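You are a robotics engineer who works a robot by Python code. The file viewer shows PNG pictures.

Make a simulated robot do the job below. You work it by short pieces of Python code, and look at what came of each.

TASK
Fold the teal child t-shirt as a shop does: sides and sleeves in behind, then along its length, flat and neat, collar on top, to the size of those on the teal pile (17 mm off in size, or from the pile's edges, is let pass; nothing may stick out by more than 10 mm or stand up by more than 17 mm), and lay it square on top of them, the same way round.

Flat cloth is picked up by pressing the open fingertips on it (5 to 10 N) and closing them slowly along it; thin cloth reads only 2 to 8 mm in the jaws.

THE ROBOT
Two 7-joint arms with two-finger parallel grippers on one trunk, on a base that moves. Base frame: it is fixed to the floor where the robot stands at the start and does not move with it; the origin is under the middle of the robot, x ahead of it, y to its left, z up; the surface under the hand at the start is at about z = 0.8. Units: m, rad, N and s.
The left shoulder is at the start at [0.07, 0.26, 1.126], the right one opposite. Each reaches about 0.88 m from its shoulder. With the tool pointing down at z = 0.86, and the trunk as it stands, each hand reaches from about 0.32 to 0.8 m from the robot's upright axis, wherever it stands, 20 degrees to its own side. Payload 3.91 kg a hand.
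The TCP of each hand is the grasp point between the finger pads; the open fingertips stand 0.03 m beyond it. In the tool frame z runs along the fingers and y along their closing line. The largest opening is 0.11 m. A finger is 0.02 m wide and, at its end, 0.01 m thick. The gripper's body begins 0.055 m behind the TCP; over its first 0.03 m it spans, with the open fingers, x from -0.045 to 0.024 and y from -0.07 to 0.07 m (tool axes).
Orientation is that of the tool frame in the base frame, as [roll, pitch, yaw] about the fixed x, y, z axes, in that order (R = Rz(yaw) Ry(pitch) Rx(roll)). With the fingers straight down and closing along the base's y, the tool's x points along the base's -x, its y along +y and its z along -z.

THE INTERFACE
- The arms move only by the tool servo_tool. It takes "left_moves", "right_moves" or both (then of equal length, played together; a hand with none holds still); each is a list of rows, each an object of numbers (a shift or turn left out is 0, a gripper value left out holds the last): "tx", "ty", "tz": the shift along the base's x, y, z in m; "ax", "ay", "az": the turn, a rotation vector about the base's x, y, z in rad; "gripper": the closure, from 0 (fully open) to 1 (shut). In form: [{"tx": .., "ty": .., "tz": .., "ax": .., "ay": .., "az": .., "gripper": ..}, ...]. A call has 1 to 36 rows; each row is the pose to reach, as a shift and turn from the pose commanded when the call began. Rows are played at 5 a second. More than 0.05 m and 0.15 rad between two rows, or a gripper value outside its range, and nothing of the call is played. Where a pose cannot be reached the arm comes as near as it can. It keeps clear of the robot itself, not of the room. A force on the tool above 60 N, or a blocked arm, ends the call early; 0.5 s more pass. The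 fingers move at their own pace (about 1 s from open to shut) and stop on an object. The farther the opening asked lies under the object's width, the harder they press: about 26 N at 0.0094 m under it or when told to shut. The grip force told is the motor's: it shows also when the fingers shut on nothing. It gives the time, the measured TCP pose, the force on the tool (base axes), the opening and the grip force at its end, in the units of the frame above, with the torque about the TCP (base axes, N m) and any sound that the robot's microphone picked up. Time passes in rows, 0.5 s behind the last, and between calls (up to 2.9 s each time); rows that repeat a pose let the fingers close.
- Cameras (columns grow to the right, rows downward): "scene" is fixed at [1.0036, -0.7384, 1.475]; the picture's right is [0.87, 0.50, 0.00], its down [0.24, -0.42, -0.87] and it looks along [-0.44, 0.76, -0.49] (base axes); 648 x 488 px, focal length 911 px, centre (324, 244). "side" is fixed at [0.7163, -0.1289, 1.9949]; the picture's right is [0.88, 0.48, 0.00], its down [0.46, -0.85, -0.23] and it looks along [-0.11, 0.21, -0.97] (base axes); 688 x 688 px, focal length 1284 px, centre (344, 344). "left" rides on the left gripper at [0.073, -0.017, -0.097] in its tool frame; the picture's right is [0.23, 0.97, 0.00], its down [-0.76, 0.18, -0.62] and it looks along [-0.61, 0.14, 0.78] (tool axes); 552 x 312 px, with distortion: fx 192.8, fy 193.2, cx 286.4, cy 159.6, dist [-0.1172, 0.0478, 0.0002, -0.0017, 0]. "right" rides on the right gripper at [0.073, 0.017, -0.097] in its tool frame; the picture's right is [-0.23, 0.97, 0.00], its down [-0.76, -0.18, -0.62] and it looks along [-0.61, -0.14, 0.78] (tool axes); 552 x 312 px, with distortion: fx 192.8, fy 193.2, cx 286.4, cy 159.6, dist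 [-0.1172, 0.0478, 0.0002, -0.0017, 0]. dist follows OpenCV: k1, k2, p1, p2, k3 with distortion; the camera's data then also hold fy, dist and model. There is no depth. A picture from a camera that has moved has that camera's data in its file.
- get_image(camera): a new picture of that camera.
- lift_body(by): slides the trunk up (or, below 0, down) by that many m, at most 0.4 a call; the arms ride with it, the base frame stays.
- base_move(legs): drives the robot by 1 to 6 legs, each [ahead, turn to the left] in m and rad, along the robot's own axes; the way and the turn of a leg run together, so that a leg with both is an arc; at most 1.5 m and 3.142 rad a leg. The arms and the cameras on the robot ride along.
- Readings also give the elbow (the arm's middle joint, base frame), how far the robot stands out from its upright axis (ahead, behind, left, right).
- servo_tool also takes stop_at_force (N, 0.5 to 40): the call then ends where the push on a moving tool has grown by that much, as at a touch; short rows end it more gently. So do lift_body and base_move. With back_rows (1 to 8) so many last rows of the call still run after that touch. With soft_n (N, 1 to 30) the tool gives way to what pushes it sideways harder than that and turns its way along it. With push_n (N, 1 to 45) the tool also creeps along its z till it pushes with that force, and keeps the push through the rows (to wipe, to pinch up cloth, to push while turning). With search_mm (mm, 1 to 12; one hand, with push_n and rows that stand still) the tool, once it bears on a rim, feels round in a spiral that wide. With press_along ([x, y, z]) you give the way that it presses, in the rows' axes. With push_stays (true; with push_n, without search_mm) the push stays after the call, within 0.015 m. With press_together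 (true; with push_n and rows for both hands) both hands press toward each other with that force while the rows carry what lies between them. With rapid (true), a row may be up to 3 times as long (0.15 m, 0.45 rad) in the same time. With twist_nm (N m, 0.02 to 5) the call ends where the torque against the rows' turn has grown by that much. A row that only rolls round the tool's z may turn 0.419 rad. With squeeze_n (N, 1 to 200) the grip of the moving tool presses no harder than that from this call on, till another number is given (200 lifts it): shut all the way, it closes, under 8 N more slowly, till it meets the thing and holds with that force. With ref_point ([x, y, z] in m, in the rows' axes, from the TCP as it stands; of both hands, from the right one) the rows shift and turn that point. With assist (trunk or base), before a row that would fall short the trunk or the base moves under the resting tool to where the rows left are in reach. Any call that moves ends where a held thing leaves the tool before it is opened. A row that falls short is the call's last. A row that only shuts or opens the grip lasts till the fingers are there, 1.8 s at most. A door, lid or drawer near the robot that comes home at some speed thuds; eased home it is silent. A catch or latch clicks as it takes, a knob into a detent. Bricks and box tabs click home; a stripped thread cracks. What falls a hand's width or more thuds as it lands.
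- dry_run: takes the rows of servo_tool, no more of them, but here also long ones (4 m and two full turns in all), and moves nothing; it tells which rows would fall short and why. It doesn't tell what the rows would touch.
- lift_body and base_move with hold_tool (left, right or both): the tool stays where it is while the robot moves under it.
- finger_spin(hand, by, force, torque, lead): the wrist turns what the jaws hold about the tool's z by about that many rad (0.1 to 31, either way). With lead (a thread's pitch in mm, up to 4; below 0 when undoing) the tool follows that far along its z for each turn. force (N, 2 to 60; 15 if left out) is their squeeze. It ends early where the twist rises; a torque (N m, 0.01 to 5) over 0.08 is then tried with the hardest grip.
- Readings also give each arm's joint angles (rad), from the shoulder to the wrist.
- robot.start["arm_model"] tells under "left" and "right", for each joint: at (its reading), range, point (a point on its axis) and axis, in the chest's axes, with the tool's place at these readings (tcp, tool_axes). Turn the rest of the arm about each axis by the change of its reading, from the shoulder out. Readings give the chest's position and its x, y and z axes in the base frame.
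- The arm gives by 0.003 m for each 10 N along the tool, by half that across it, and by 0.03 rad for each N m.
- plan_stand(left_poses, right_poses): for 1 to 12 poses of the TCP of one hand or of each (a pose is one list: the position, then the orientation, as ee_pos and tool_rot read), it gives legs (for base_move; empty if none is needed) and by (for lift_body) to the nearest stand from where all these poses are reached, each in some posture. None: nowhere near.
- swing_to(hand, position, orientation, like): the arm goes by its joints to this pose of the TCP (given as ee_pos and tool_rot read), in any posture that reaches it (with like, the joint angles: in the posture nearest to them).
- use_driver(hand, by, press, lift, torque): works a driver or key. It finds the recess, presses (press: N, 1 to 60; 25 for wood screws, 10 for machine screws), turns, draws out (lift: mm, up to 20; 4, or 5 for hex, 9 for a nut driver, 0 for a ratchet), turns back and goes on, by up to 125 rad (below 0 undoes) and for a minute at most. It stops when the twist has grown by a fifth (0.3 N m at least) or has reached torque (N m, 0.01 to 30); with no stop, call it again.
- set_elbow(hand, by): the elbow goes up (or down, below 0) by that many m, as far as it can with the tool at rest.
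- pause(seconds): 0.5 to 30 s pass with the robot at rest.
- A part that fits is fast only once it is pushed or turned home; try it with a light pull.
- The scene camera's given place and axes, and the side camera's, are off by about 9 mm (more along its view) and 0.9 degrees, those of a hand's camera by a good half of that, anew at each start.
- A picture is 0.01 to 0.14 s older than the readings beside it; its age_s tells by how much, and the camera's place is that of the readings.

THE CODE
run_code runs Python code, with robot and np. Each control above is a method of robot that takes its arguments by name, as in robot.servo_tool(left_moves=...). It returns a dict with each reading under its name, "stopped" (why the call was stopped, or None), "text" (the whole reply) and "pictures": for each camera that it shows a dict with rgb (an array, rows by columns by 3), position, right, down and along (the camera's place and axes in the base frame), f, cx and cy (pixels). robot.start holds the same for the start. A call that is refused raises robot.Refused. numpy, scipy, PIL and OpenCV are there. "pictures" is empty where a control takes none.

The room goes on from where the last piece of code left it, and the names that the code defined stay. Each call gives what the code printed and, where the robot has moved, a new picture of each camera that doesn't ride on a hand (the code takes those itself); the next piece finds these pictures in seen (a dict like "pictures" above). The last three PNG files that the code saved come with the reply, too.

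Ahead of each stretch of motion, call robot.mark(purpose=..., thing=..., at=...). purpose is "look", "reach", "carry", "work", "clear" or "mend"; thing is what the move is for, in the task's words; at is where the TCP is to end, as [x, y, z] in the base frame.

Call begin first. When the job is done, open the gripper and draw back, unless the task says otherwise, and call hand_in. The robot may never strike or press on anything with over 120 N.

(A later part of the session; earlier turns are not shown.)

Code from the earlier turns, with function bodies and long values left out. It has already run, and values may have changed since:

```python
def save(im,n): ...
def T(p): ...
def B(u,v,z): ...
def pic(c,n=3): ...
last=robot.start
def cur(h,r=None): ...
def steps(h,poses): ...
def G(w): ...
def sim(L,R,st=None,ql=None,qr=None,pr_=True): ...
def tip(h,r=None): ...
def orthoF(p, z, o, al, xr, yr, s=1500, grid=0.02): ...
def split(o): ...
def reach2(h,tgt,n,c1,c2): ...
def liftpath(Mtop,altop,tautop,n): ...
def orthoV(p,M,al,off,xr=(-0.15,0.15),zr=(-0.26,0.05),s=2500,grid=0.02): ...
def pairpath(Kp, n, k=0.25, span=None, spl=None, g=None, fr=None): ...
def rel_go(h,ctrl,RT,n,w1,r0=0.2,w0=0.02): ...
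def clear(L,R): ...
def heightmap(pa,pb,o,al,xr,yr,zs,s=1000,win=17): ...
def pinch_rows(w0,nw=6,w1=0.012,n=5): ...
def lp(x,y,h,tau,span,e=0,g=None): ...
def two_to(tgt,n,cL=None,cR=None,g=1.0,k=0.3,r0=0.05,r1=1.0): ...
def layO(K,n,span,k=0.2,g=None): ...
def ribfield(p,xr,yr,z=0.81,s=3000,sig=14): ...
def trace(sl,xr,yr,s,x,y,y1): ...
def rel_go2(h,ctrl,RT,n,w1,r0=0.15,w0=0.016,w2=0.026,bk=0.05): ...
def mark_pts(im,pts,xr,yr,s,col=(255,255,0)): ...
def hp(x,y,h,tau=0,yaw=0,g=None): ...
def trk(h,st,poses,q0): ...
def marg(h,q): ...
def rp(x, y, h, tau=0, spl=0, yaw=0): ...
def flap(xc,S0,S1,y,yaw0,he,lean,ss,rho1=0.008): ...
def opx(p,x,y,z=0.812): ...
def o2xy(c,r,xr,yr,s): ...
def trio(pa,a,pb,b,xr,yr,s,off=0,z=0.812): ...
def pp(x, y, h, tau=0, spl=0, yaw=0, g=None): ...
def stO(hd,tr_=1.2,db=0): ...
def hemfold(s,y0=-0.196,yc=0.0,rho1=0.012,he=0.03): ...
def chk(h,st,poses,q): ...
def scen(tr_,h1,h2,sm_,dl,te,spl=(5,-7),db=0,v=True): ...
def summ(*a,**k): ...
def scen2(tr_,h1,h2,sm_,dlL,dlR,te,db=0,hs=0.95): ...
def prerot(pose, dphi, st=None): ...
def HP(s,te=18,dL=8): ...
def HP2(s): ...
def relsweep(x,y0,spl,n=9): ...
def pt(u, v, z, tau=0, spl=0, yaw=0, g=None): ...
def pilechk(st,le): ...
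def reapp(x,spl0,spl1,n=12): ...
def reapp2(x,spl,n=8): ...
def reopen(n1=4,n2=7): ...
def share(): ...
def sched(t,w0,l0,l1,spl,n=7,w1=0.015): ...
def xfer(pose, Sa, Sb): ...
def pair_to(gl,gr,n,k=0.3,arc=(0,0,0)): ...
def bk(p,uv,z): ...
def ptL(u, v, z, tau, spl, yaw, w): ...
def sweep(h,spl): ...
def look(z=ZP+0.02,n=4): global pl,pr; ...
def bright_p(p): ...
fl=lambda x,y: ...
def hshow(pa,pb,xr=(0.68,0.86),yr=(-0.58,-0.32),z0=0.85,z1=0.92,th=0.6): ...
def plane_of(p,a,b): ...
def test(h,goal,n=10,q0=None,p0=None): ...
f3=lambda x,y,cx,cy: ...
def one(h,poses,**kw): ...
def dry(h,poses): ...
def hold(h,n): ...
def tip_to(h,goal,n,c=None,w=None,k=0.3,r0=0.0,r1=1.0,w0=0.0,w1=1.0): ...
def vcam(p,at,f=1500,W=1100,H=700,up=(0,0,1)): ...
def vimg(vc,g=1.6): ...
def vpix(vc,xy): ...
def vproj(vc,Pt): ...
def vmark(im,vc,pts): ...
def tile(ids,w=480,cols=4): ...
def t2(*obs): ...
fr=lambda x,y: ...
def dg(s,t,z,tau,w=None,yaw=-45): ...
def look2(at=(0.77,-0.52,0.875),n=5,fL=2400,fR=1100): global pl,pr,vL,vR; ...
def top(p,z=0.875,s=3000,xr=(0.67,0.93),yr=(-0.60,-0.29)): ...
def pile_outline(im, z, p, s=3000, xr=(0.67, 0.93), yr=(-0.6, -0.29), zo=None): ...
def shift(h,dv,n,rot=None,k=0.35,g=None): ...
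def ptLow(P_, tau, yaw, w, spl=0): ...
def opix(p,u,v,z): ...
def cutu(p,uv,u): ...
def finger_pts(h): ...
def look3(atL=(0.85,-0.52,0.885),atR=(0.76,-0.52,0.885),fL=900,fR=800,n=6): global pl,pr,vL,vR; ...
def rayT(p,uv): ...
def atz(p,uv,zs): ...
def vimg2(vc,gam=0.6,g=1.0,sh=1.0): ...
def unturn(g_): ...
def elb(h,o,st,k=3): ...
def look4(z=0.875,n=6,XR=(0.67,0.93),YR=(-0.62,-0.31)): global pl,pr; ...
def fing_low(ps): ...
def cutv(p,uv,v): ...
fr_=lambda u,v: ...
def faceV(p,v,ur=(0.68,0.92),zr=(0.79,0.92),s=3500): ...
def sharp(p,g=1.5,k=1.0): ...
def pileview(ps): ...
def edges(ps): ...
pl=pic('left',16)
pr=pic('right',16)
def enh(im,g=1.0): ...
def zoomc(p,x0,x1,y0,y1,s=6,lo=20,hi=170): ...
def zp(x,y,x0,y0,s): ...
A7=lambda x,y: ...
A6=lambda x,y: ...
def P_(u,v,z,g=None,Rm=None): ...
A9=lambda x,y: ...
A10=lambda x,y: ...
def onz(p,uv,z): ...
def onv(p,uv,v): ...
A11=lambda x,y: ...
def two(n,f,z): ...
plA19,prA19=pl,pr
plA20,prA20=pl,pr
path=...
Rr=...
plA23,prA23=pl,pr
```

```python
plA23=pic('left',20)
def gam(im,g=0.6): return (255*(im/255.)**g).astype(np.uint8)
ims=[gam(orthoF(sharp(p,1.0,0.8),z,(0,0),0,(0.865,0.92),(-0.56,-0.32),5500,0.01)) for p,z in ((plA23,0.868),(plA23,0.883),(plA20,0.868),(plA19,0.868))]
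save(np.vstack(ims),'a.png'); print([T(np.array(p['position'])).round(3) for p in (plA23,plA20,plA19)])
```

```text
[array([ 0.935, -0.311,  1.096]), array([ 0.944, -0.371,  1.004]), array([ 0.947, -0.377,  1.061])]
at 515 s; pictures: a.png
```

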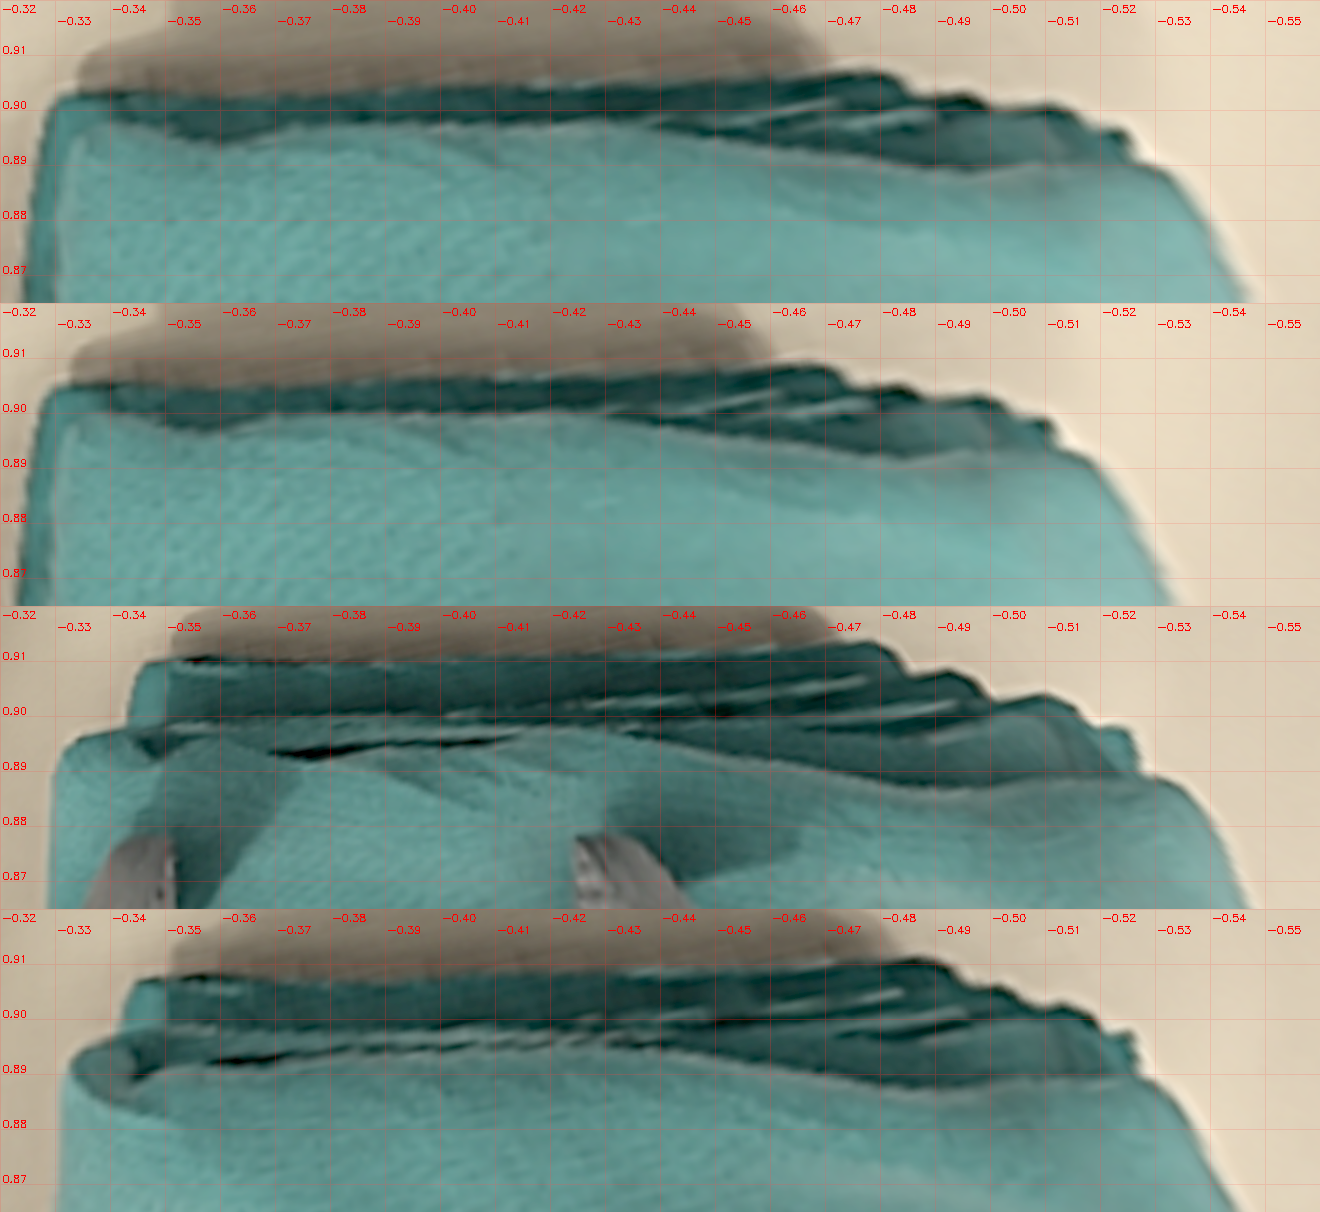

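```python
Rr=tip_to('right',pt(0.739,-0.465,0.896,0,0,0),5,c=[(0.715,-0.472,0.915)],w=0.07)
print(steps('right',Rr),clear(hold('left',5),Rr)); _=sim(hold('left',5),Rr)
robot.mark(purpose='work',thing="folded teal t-shirt: draw the top half over the lower half's near edge",at=B(0.730,-0.465,0.907).tolist())
r=one('right',Rr)
F0=np.array(last['right_ft_force'])
r=one('right',shift('right',(-0.001,0,-0.0195),8,k=0.01),stop_at_force=1.5)
print(tip('right').round(4),np.array(last['right_ft_force'])-F0)
look4(0.88,8,(0.67,0.93),(-0.60,-0.29))
plA24,prA24=pl,pr
```

```text
(np.float64(0.022331432535707012), 0.04061739155025367) [0.114, 0.091, 0.074, 0.064, 0.063]
Lerr 0.0 Rerr 0.0 armdist 0.174 q end [ 1.93  0.15 -1.92  1.67 -1.1   0.3   0.24] [ 1.84  0.25 -2.    2.05 -1.14  0.08 -0.07]
t=516.4 stopped=None stand [ 0.343 -0.245 -0.255  1.2  ]
  left T [ 0.862 -0.341  1.003] rot [3.002, 0.004, 0.215] F [0.0, -0.2, 0.9] w 0.107 g 0.1 q [ 1.96  0.14 -1.96  1.68 -1.06  0.31  0.26]
  right T [ 0.74  -0.465  0.926] rot [3.14, 0.002, 0.218] F [0.2, -0.3, -0.3] w 0.0689 g 0.1 q [ 1.85  0.25 -2.01  2.05 -1.13  0.08 -0.07]
t=518.4 stopped=None stand [ 0.343 -0.245 -0.255  1.2  ]
  left T [ 0.861 -0.341  1.003] rot [3.002, 0.004, 0.215] F [0.0, -0.2, 1.0] w 0.107 g 0.0 q [ 1.96  0.14 -1.96  1.68 -1.06  0.31  0.26]
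  right T [ 0.738 -0.465  0.907] rot [3.14, 0.0, 0.218] F [0.1, -0.1, 0.4] w 0.0689 g 0.1 q [ 1.82  0.24 -2.04  2.04 -1.1   0.04 -0.08]
[ 0.738 -0.465  0.877] [-0.1  0.2  0.7]
at 518 s; pictures: scene, side, a.png, b.png
```

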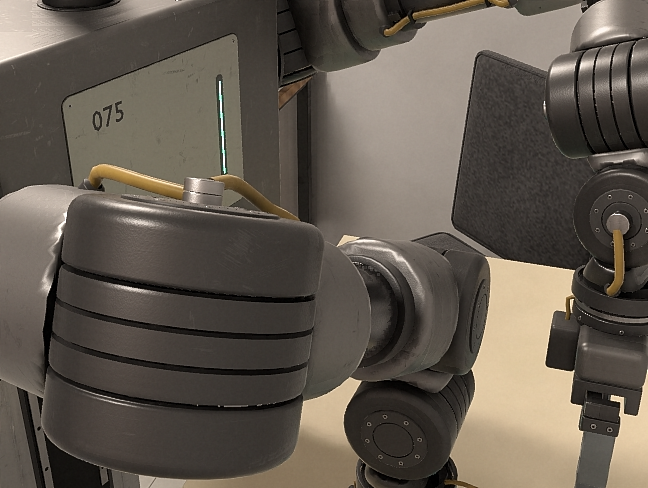

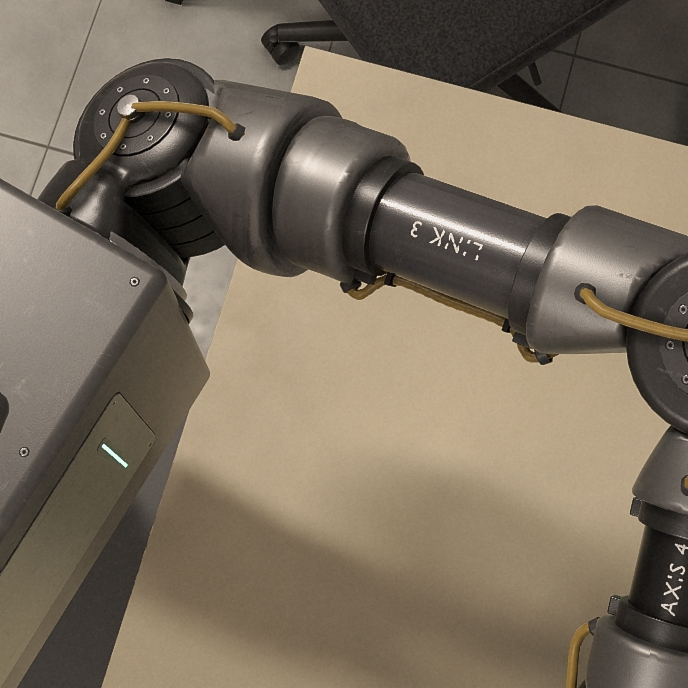

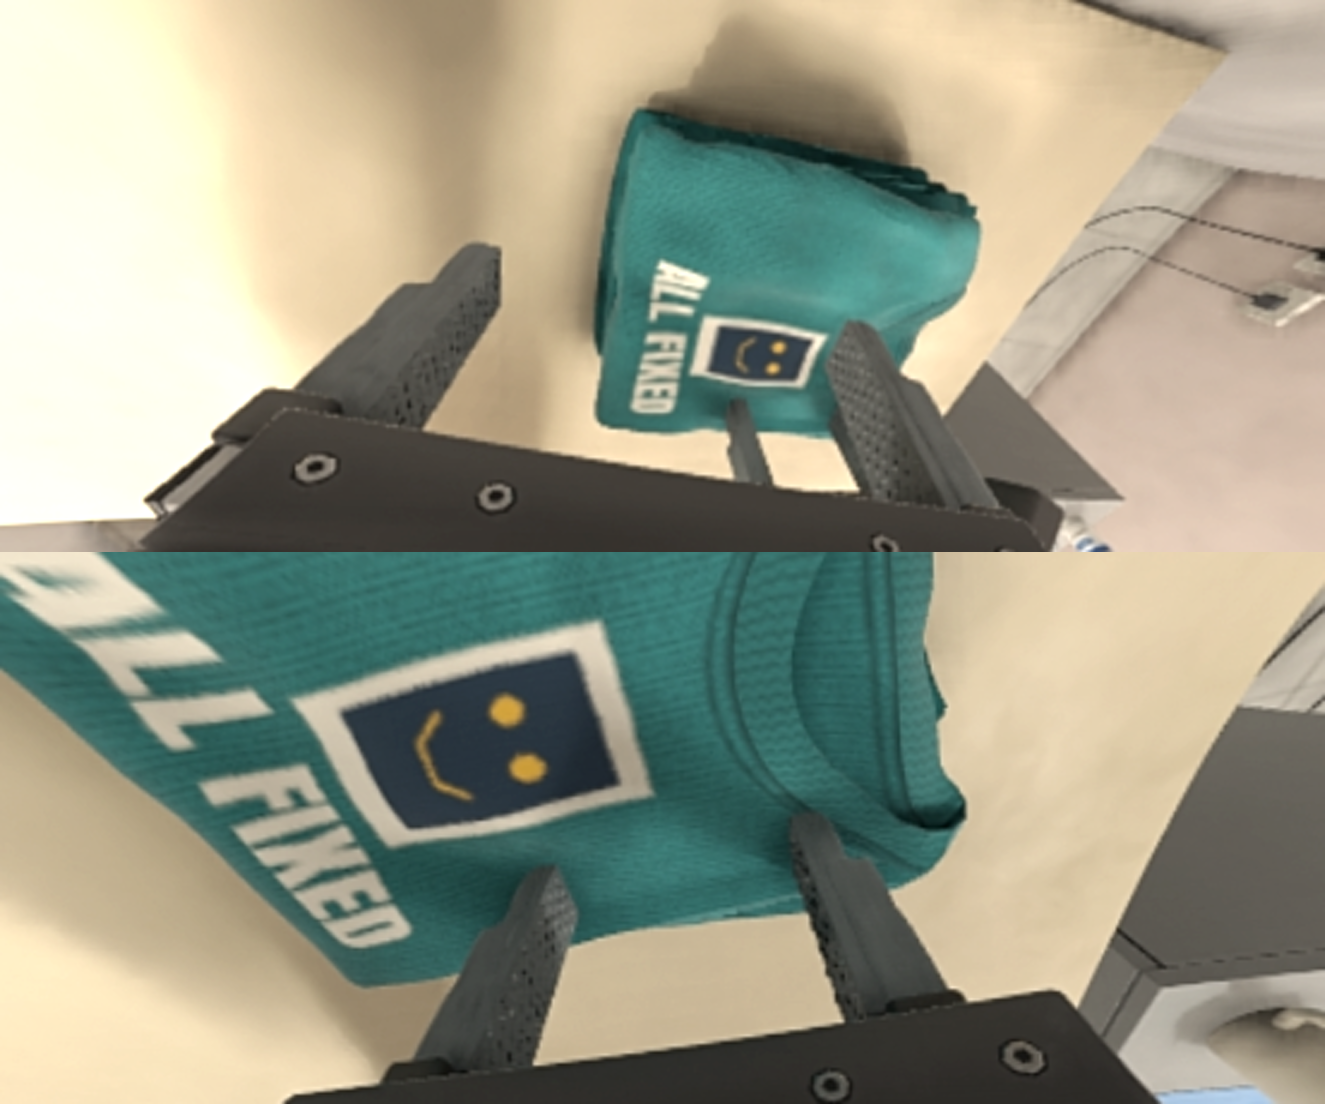

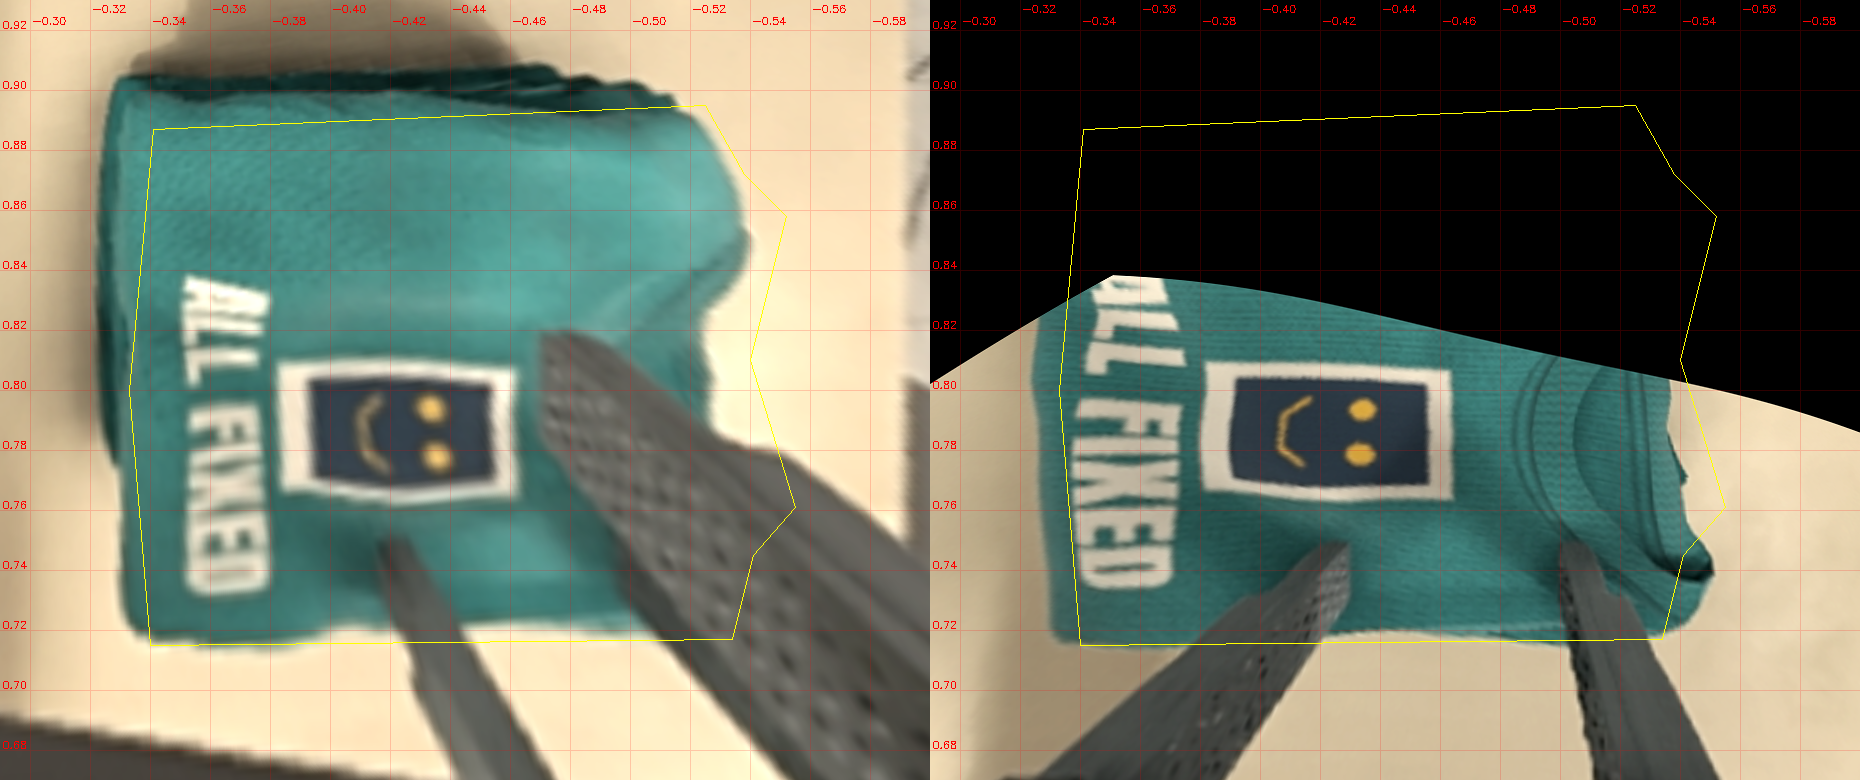

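```python
r=one('right',shift('right',(-0.008,-0.001,-0.001),5))
print(tip('right').round(4),np.array(last['right_ft_force'])-F0)
look4(0.88,10,(0.67,0.93),(-0.60,-0.29))
plA25,prA25=pl,pr
ims=[gam(orthoF(sharp(p,1.0,0.8),z,(0,0),0,(0.865,0.92),(-0.56,-0.32),5500,0.01)) for p,z in ((plA23,0.878),(plA25,0.878))]
save(np.vstack(ims),'c.png')
```

```text
t=519.6 stopped=None stand [ 0.343 -0.245 -0.255  1.2  ]
  left T [ 0.862 -0.341  1.003] rot [3.002, 0.005, 0.215] F [-0.2, 0.0, 0.9] w 0.107 g 0.1 q [ 1.96  0.14 -1.96  1.68 -1.06  0.31  0.26]
  right T [ 0.731 -0.466  0.906] rot [3.14, -0.002, 0.218] F [1.1, -0.1, 0.3] w 0.0689 g 0.0 q [ 1.82  0.25 -2.04  2.07 -1.1   0.02 -0.05]
[ 0.731 -0.466  0.876] [0.9 0.2 0.6]
at 522 s; pictures: scene, side, a.png, b.png, c.png
```

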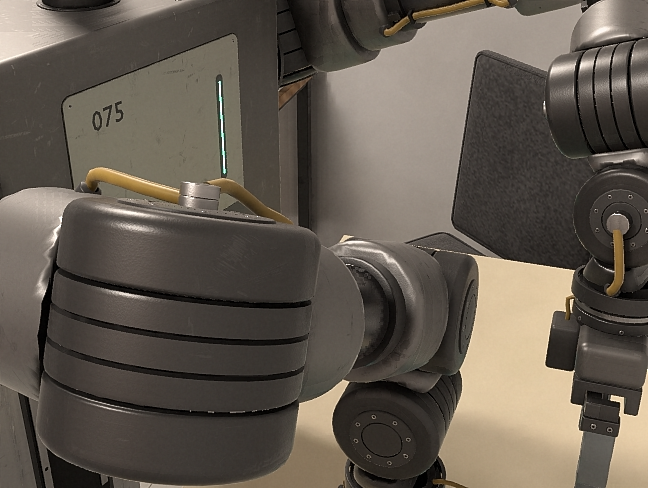

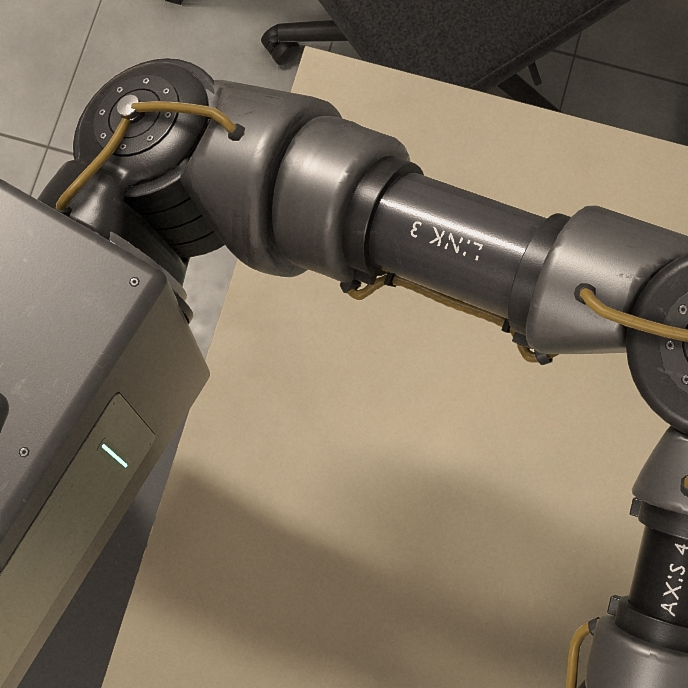

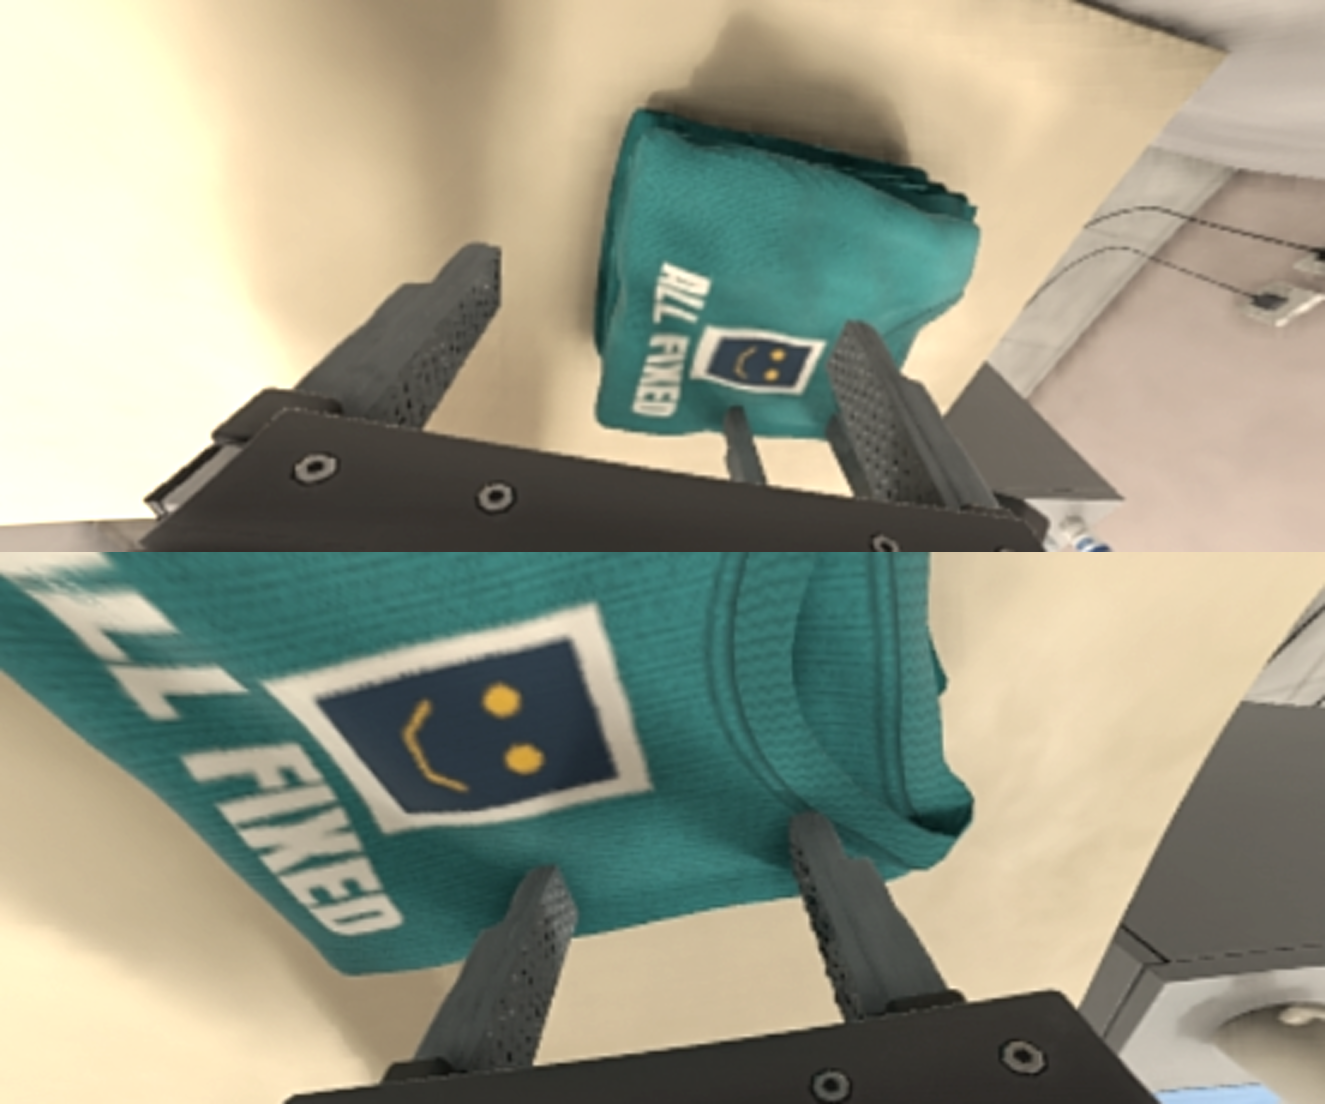

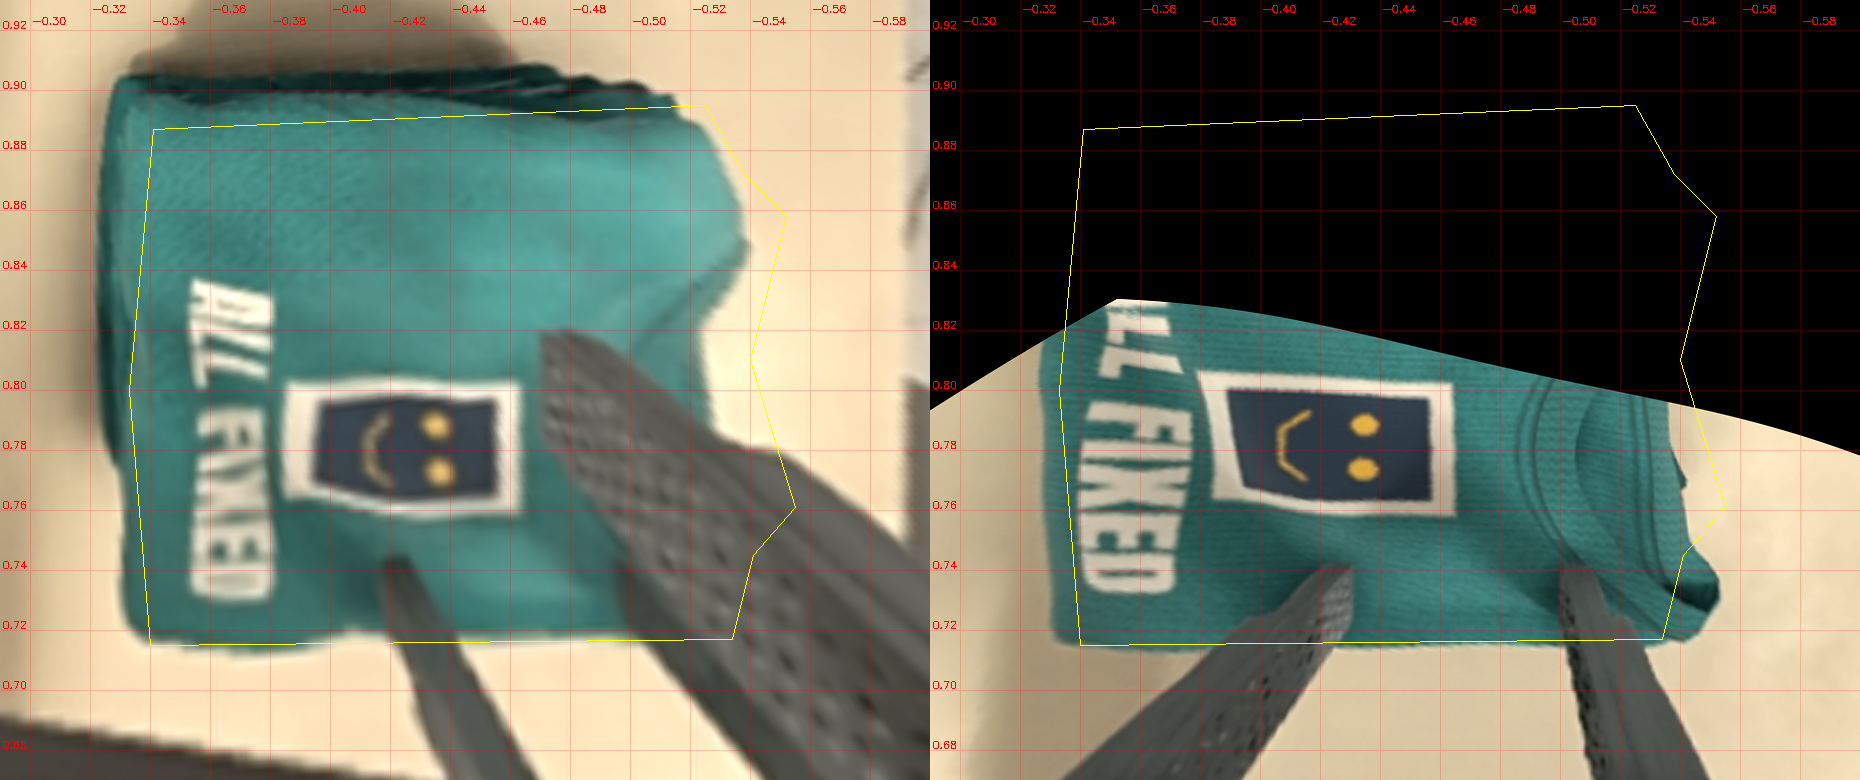

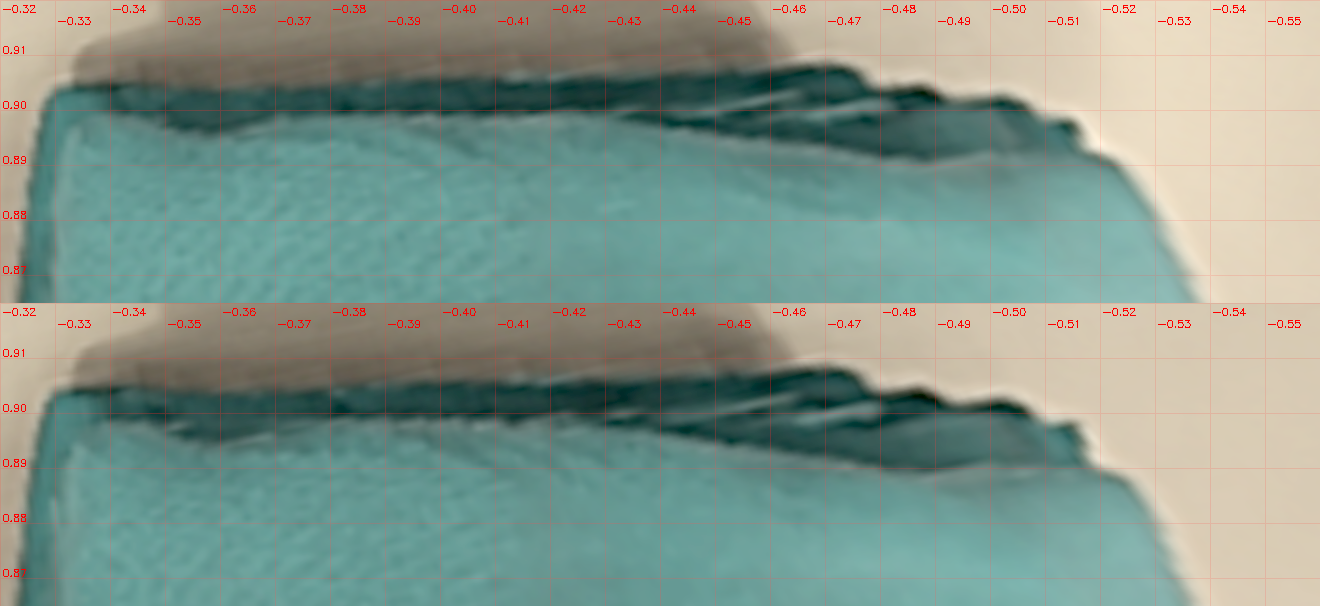

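```python
robot.mark(purpose='clear',thing='folded teal t-shirt',at=B(0.665,-0.47,0.985).tolist())
tr=tip('right'); Rm_=cur('right')[1]
pre=[P_(tr[0]-0.0012,tr[1],tr[2]+0.0005,None,Rm_),P_(tr[0]-0.002,tr[1],tr[2]+0.004,None,Rm_),P_(tr[0]-0.002,tr[1],tr[2]+0.012,None,Rm_),P_(tr[0]-0.003,tr[1],tr[2]+0.024,None,Rm_)]
rest=[pt(0.720,-0.467,0.916,0,-1,0,G(0.08)),pt(0.704,-0.468,0.931,0,-3,0,G(0.09)),pt(0.686,-0.469,0.943,0,-5,0,G(0.10)),pt(0.672,-0.470,0.951,0,-6.5,0,G(0.108)),pt(0.667,-0.470,0.954,0,-7,0,G(0.108))]
Rr=pre+rest; print(steps('right',Rr),dry('right',Rr))
r=one('right',Rr)
look4(0.878,12,(0.67,0.93),(-0.60,-0.29))
plA26,prA26=pl,pr; print(T(np.array(pr['position'])))
save(top(sharp(prA26,1.2),0.878,5000,(0.68,0.77),(-0.57,-0.31)),'c.png')
```

```text
(np.float64(0.02270436906891331), 0.0349065850398866) every row is in reach
t=524.0 stopped=None stand [ 0.343 -0.245 -0.255  1.201]
  left T [ 0.862 -0.34   1.003] rot [3.002, 0.005, 0.215] F [0.1, -0.1, 0.7] w 0.107 g 0.0 q [ 1.96  0.14 -1.96  1.68 -1.06  0.31  0.26]
  right T [ 0.663 -0.47   0.983] rot [-3.142, -0.119, 0.215] F [0.2, -0.8, -0.4] w 0.1084 g 0.1 q [ 2.02  0.3  -1.93  2.48 -1.14 -0.02  0.3 ]
[ 0.723 -0.487  1.089]
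at 524 s; pictures: scene, side, a.png, b.png, c.png
```

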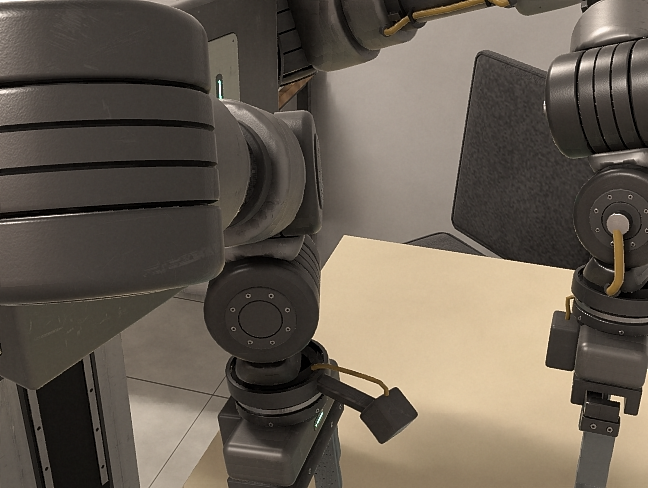

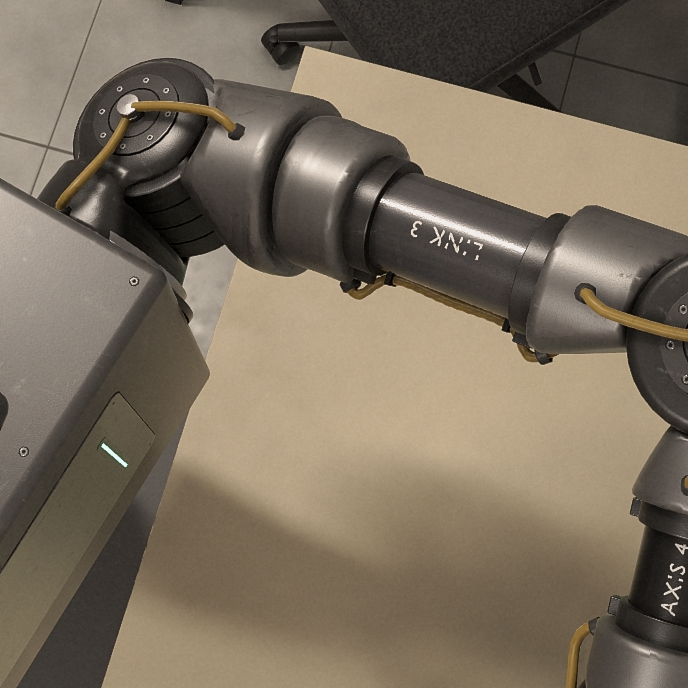

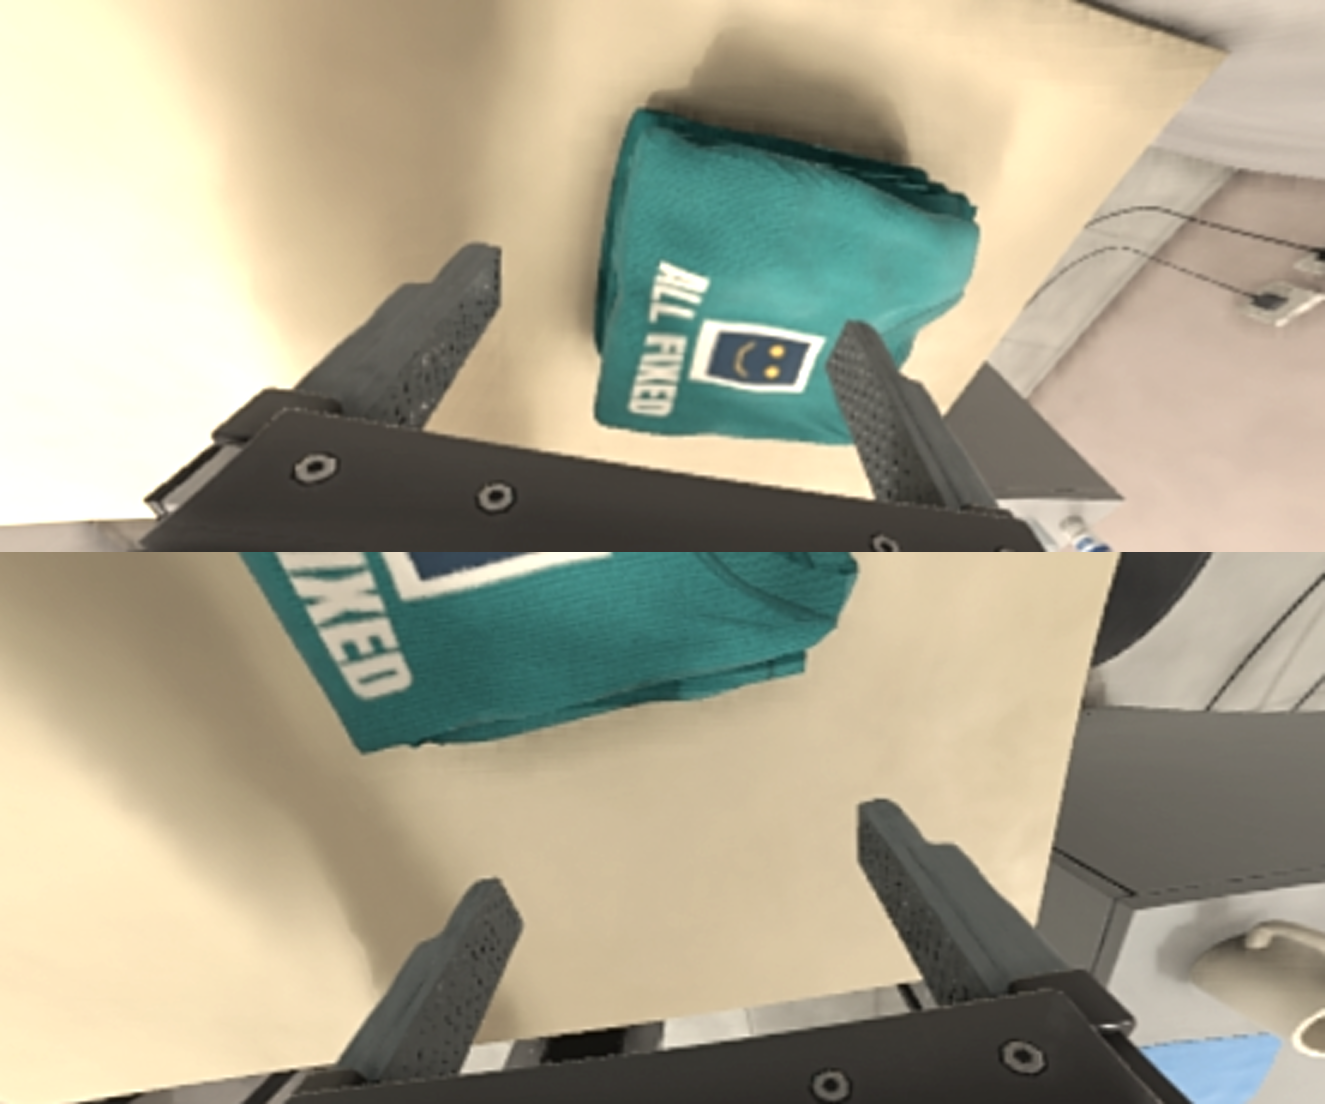

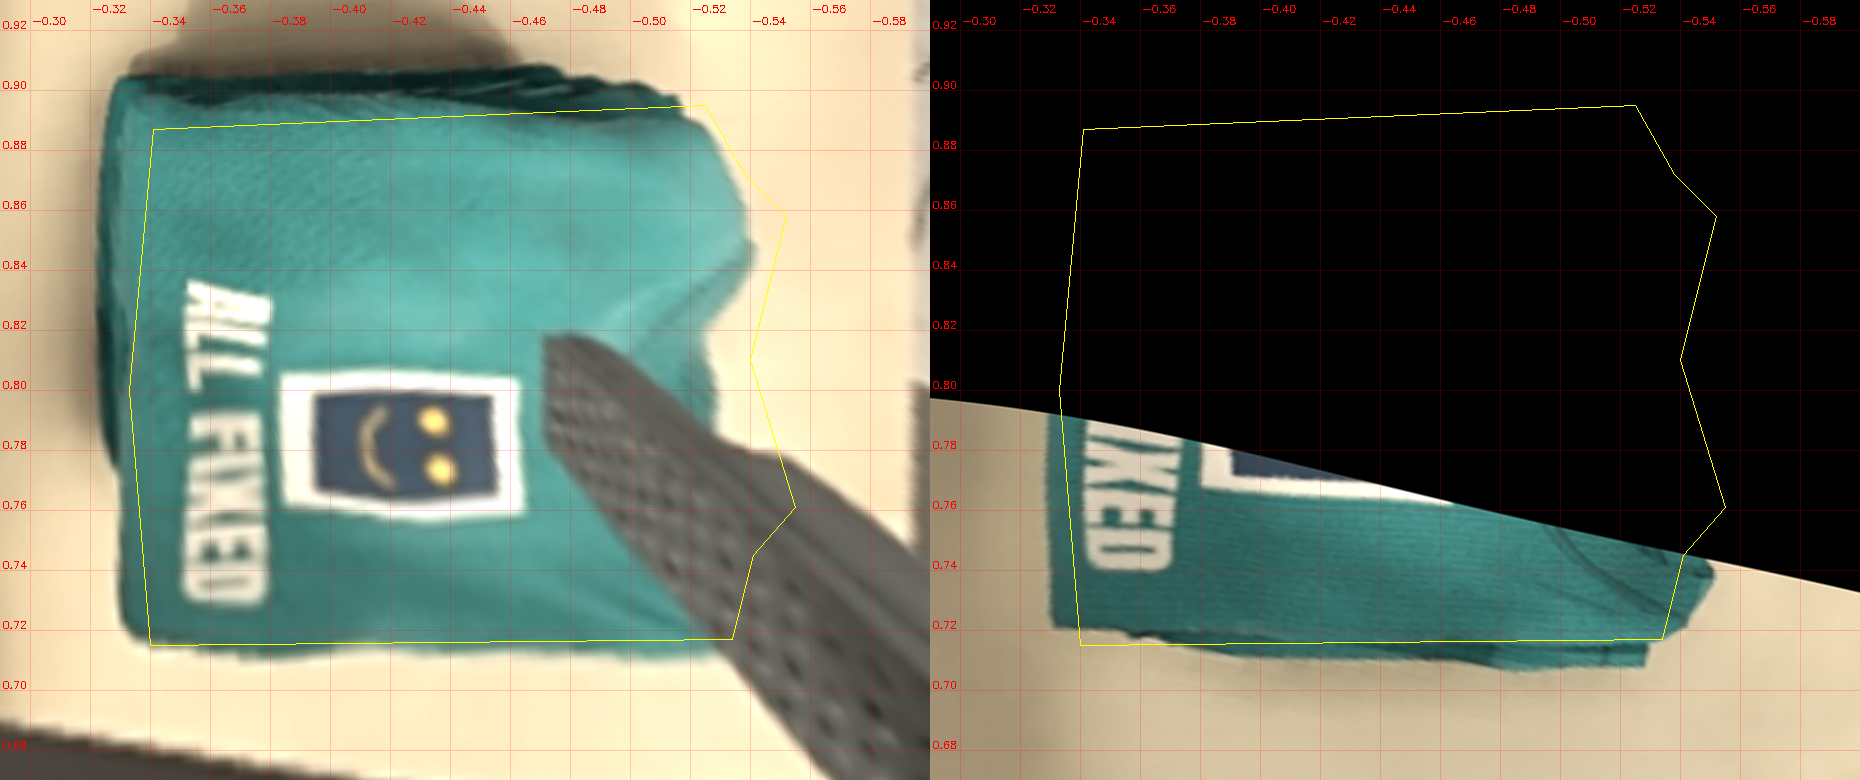

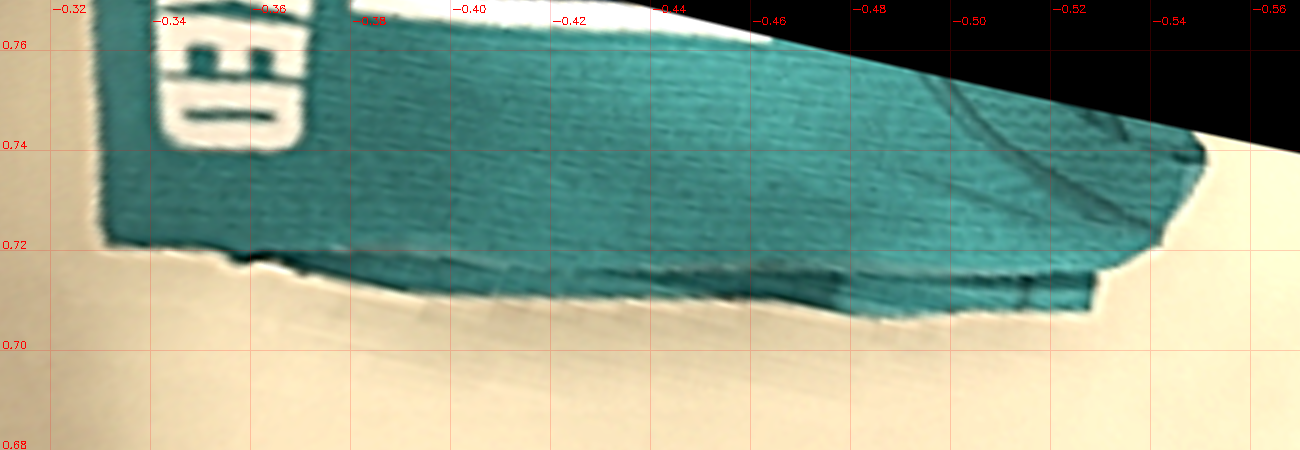

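```python
robot.mark(purpose='work',thing="near edge of the folded teal t-shirt's lower half: square it",at=B(0.71,-0.501,0.898).tolist())
vc_=-0.501
Rr=tip_to('right',pt(0.685,vc_,0.866,0,0,0),7,c=[(0.675,-0.49,0.92),(0.683,vc_,0.89)],w=0.024,w0=0.0,w1=0.6,k=0.25)
path=[(0.687,0.861),(0.690,0.859),(0.694,0.859),(0.6975,0.860),(0.7005,0.8625),(0.703,0.8655),(0.7065,0.8672),(0.709,0.868),(0.7105,0.8683)]
Rr+=[pt(u_,vc_,z_,0,0,0) for u_,z_ in path]
print(steps('right',Rr))
r=one('right',Rr)
print(tip('right').round(4))
plA27,prA27=pic('left',6),pic('right',6)
robot.mark(purpose='clear',thing="folded teal t-shirt",at=B(0.665,-0.49,0.985).tolist())
Rr=tip_to('right',pt(0.667,-0.485,0.954,0,-7,0),9,c=[(0.685,vc_,0.868),(0.672,vc_,0.875)],r0=0.25,r1=1.0,w=0.108,w0=0.4,w1=1.0)
print(steps('right',Rr))
r=one('right',Rr)
look4(0.878,12,(0.67,0.93),(-0.60,-0.29))
plA28,prA28=pl,pr; print(T(np.array(pr['position'])))
save(top(sharp(prA28,1.2),0.878,5000,(0.68,0.77),(-0.57,-0.31)),'c.png')
```

```text
(np.float64(0.019048249836693294), 0.02092983681744218)
t=527.4 stopped=None stand [ 0.343 -0.245 -0.255  1.201]
  left T [ 0.861 -0.341  1.003] rot [3.002, 0.004, 0.215] F [0.0, -0.3, 0.6] w 0.107 g 0.0 q [ 1.96  0.14 -1.96  1.68 -1.06  0.31  0.26]
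  right T [ 0.711 -0.501  0.898] rot [-3.14, 0.002, 0.215] F [-0.1, -0.6, -0.6] w 0.0241 g 0.0 q [ 1.8   0.36 -2.05  2.15 -1.12 -0.03 -0.09]
[ 0.711 -0.501  0.869]
(np.float64(0.02337423723792663), 0.035534603312569885)
t=530.9 stopped=None stand [ 0.343 -0.245 -0.255  1.2  ]
  left T [ 0.862 -0.34   1.003] rot [3.002, 0.005, 0.215] F [0.0, -0.2, 0.5] w 0.107 g 0.1 q [ 1.96  0.14 -1.96  1.68 -1.06  0.31  0.26]
  right T [ 0.663 -0.485  0.984] rot [-3.142, -0.126, 0.215] F [0.1, -0.6, -0.6] w 0.1075 g 0.1 q [ 2.02  0.35 -1.94  2.49 -1.14 -0.02  0.26]
[ 0.723 -0.502  1.09 ]
at 531 s; pictures: scene, side, a.png, b.png, c.png
```

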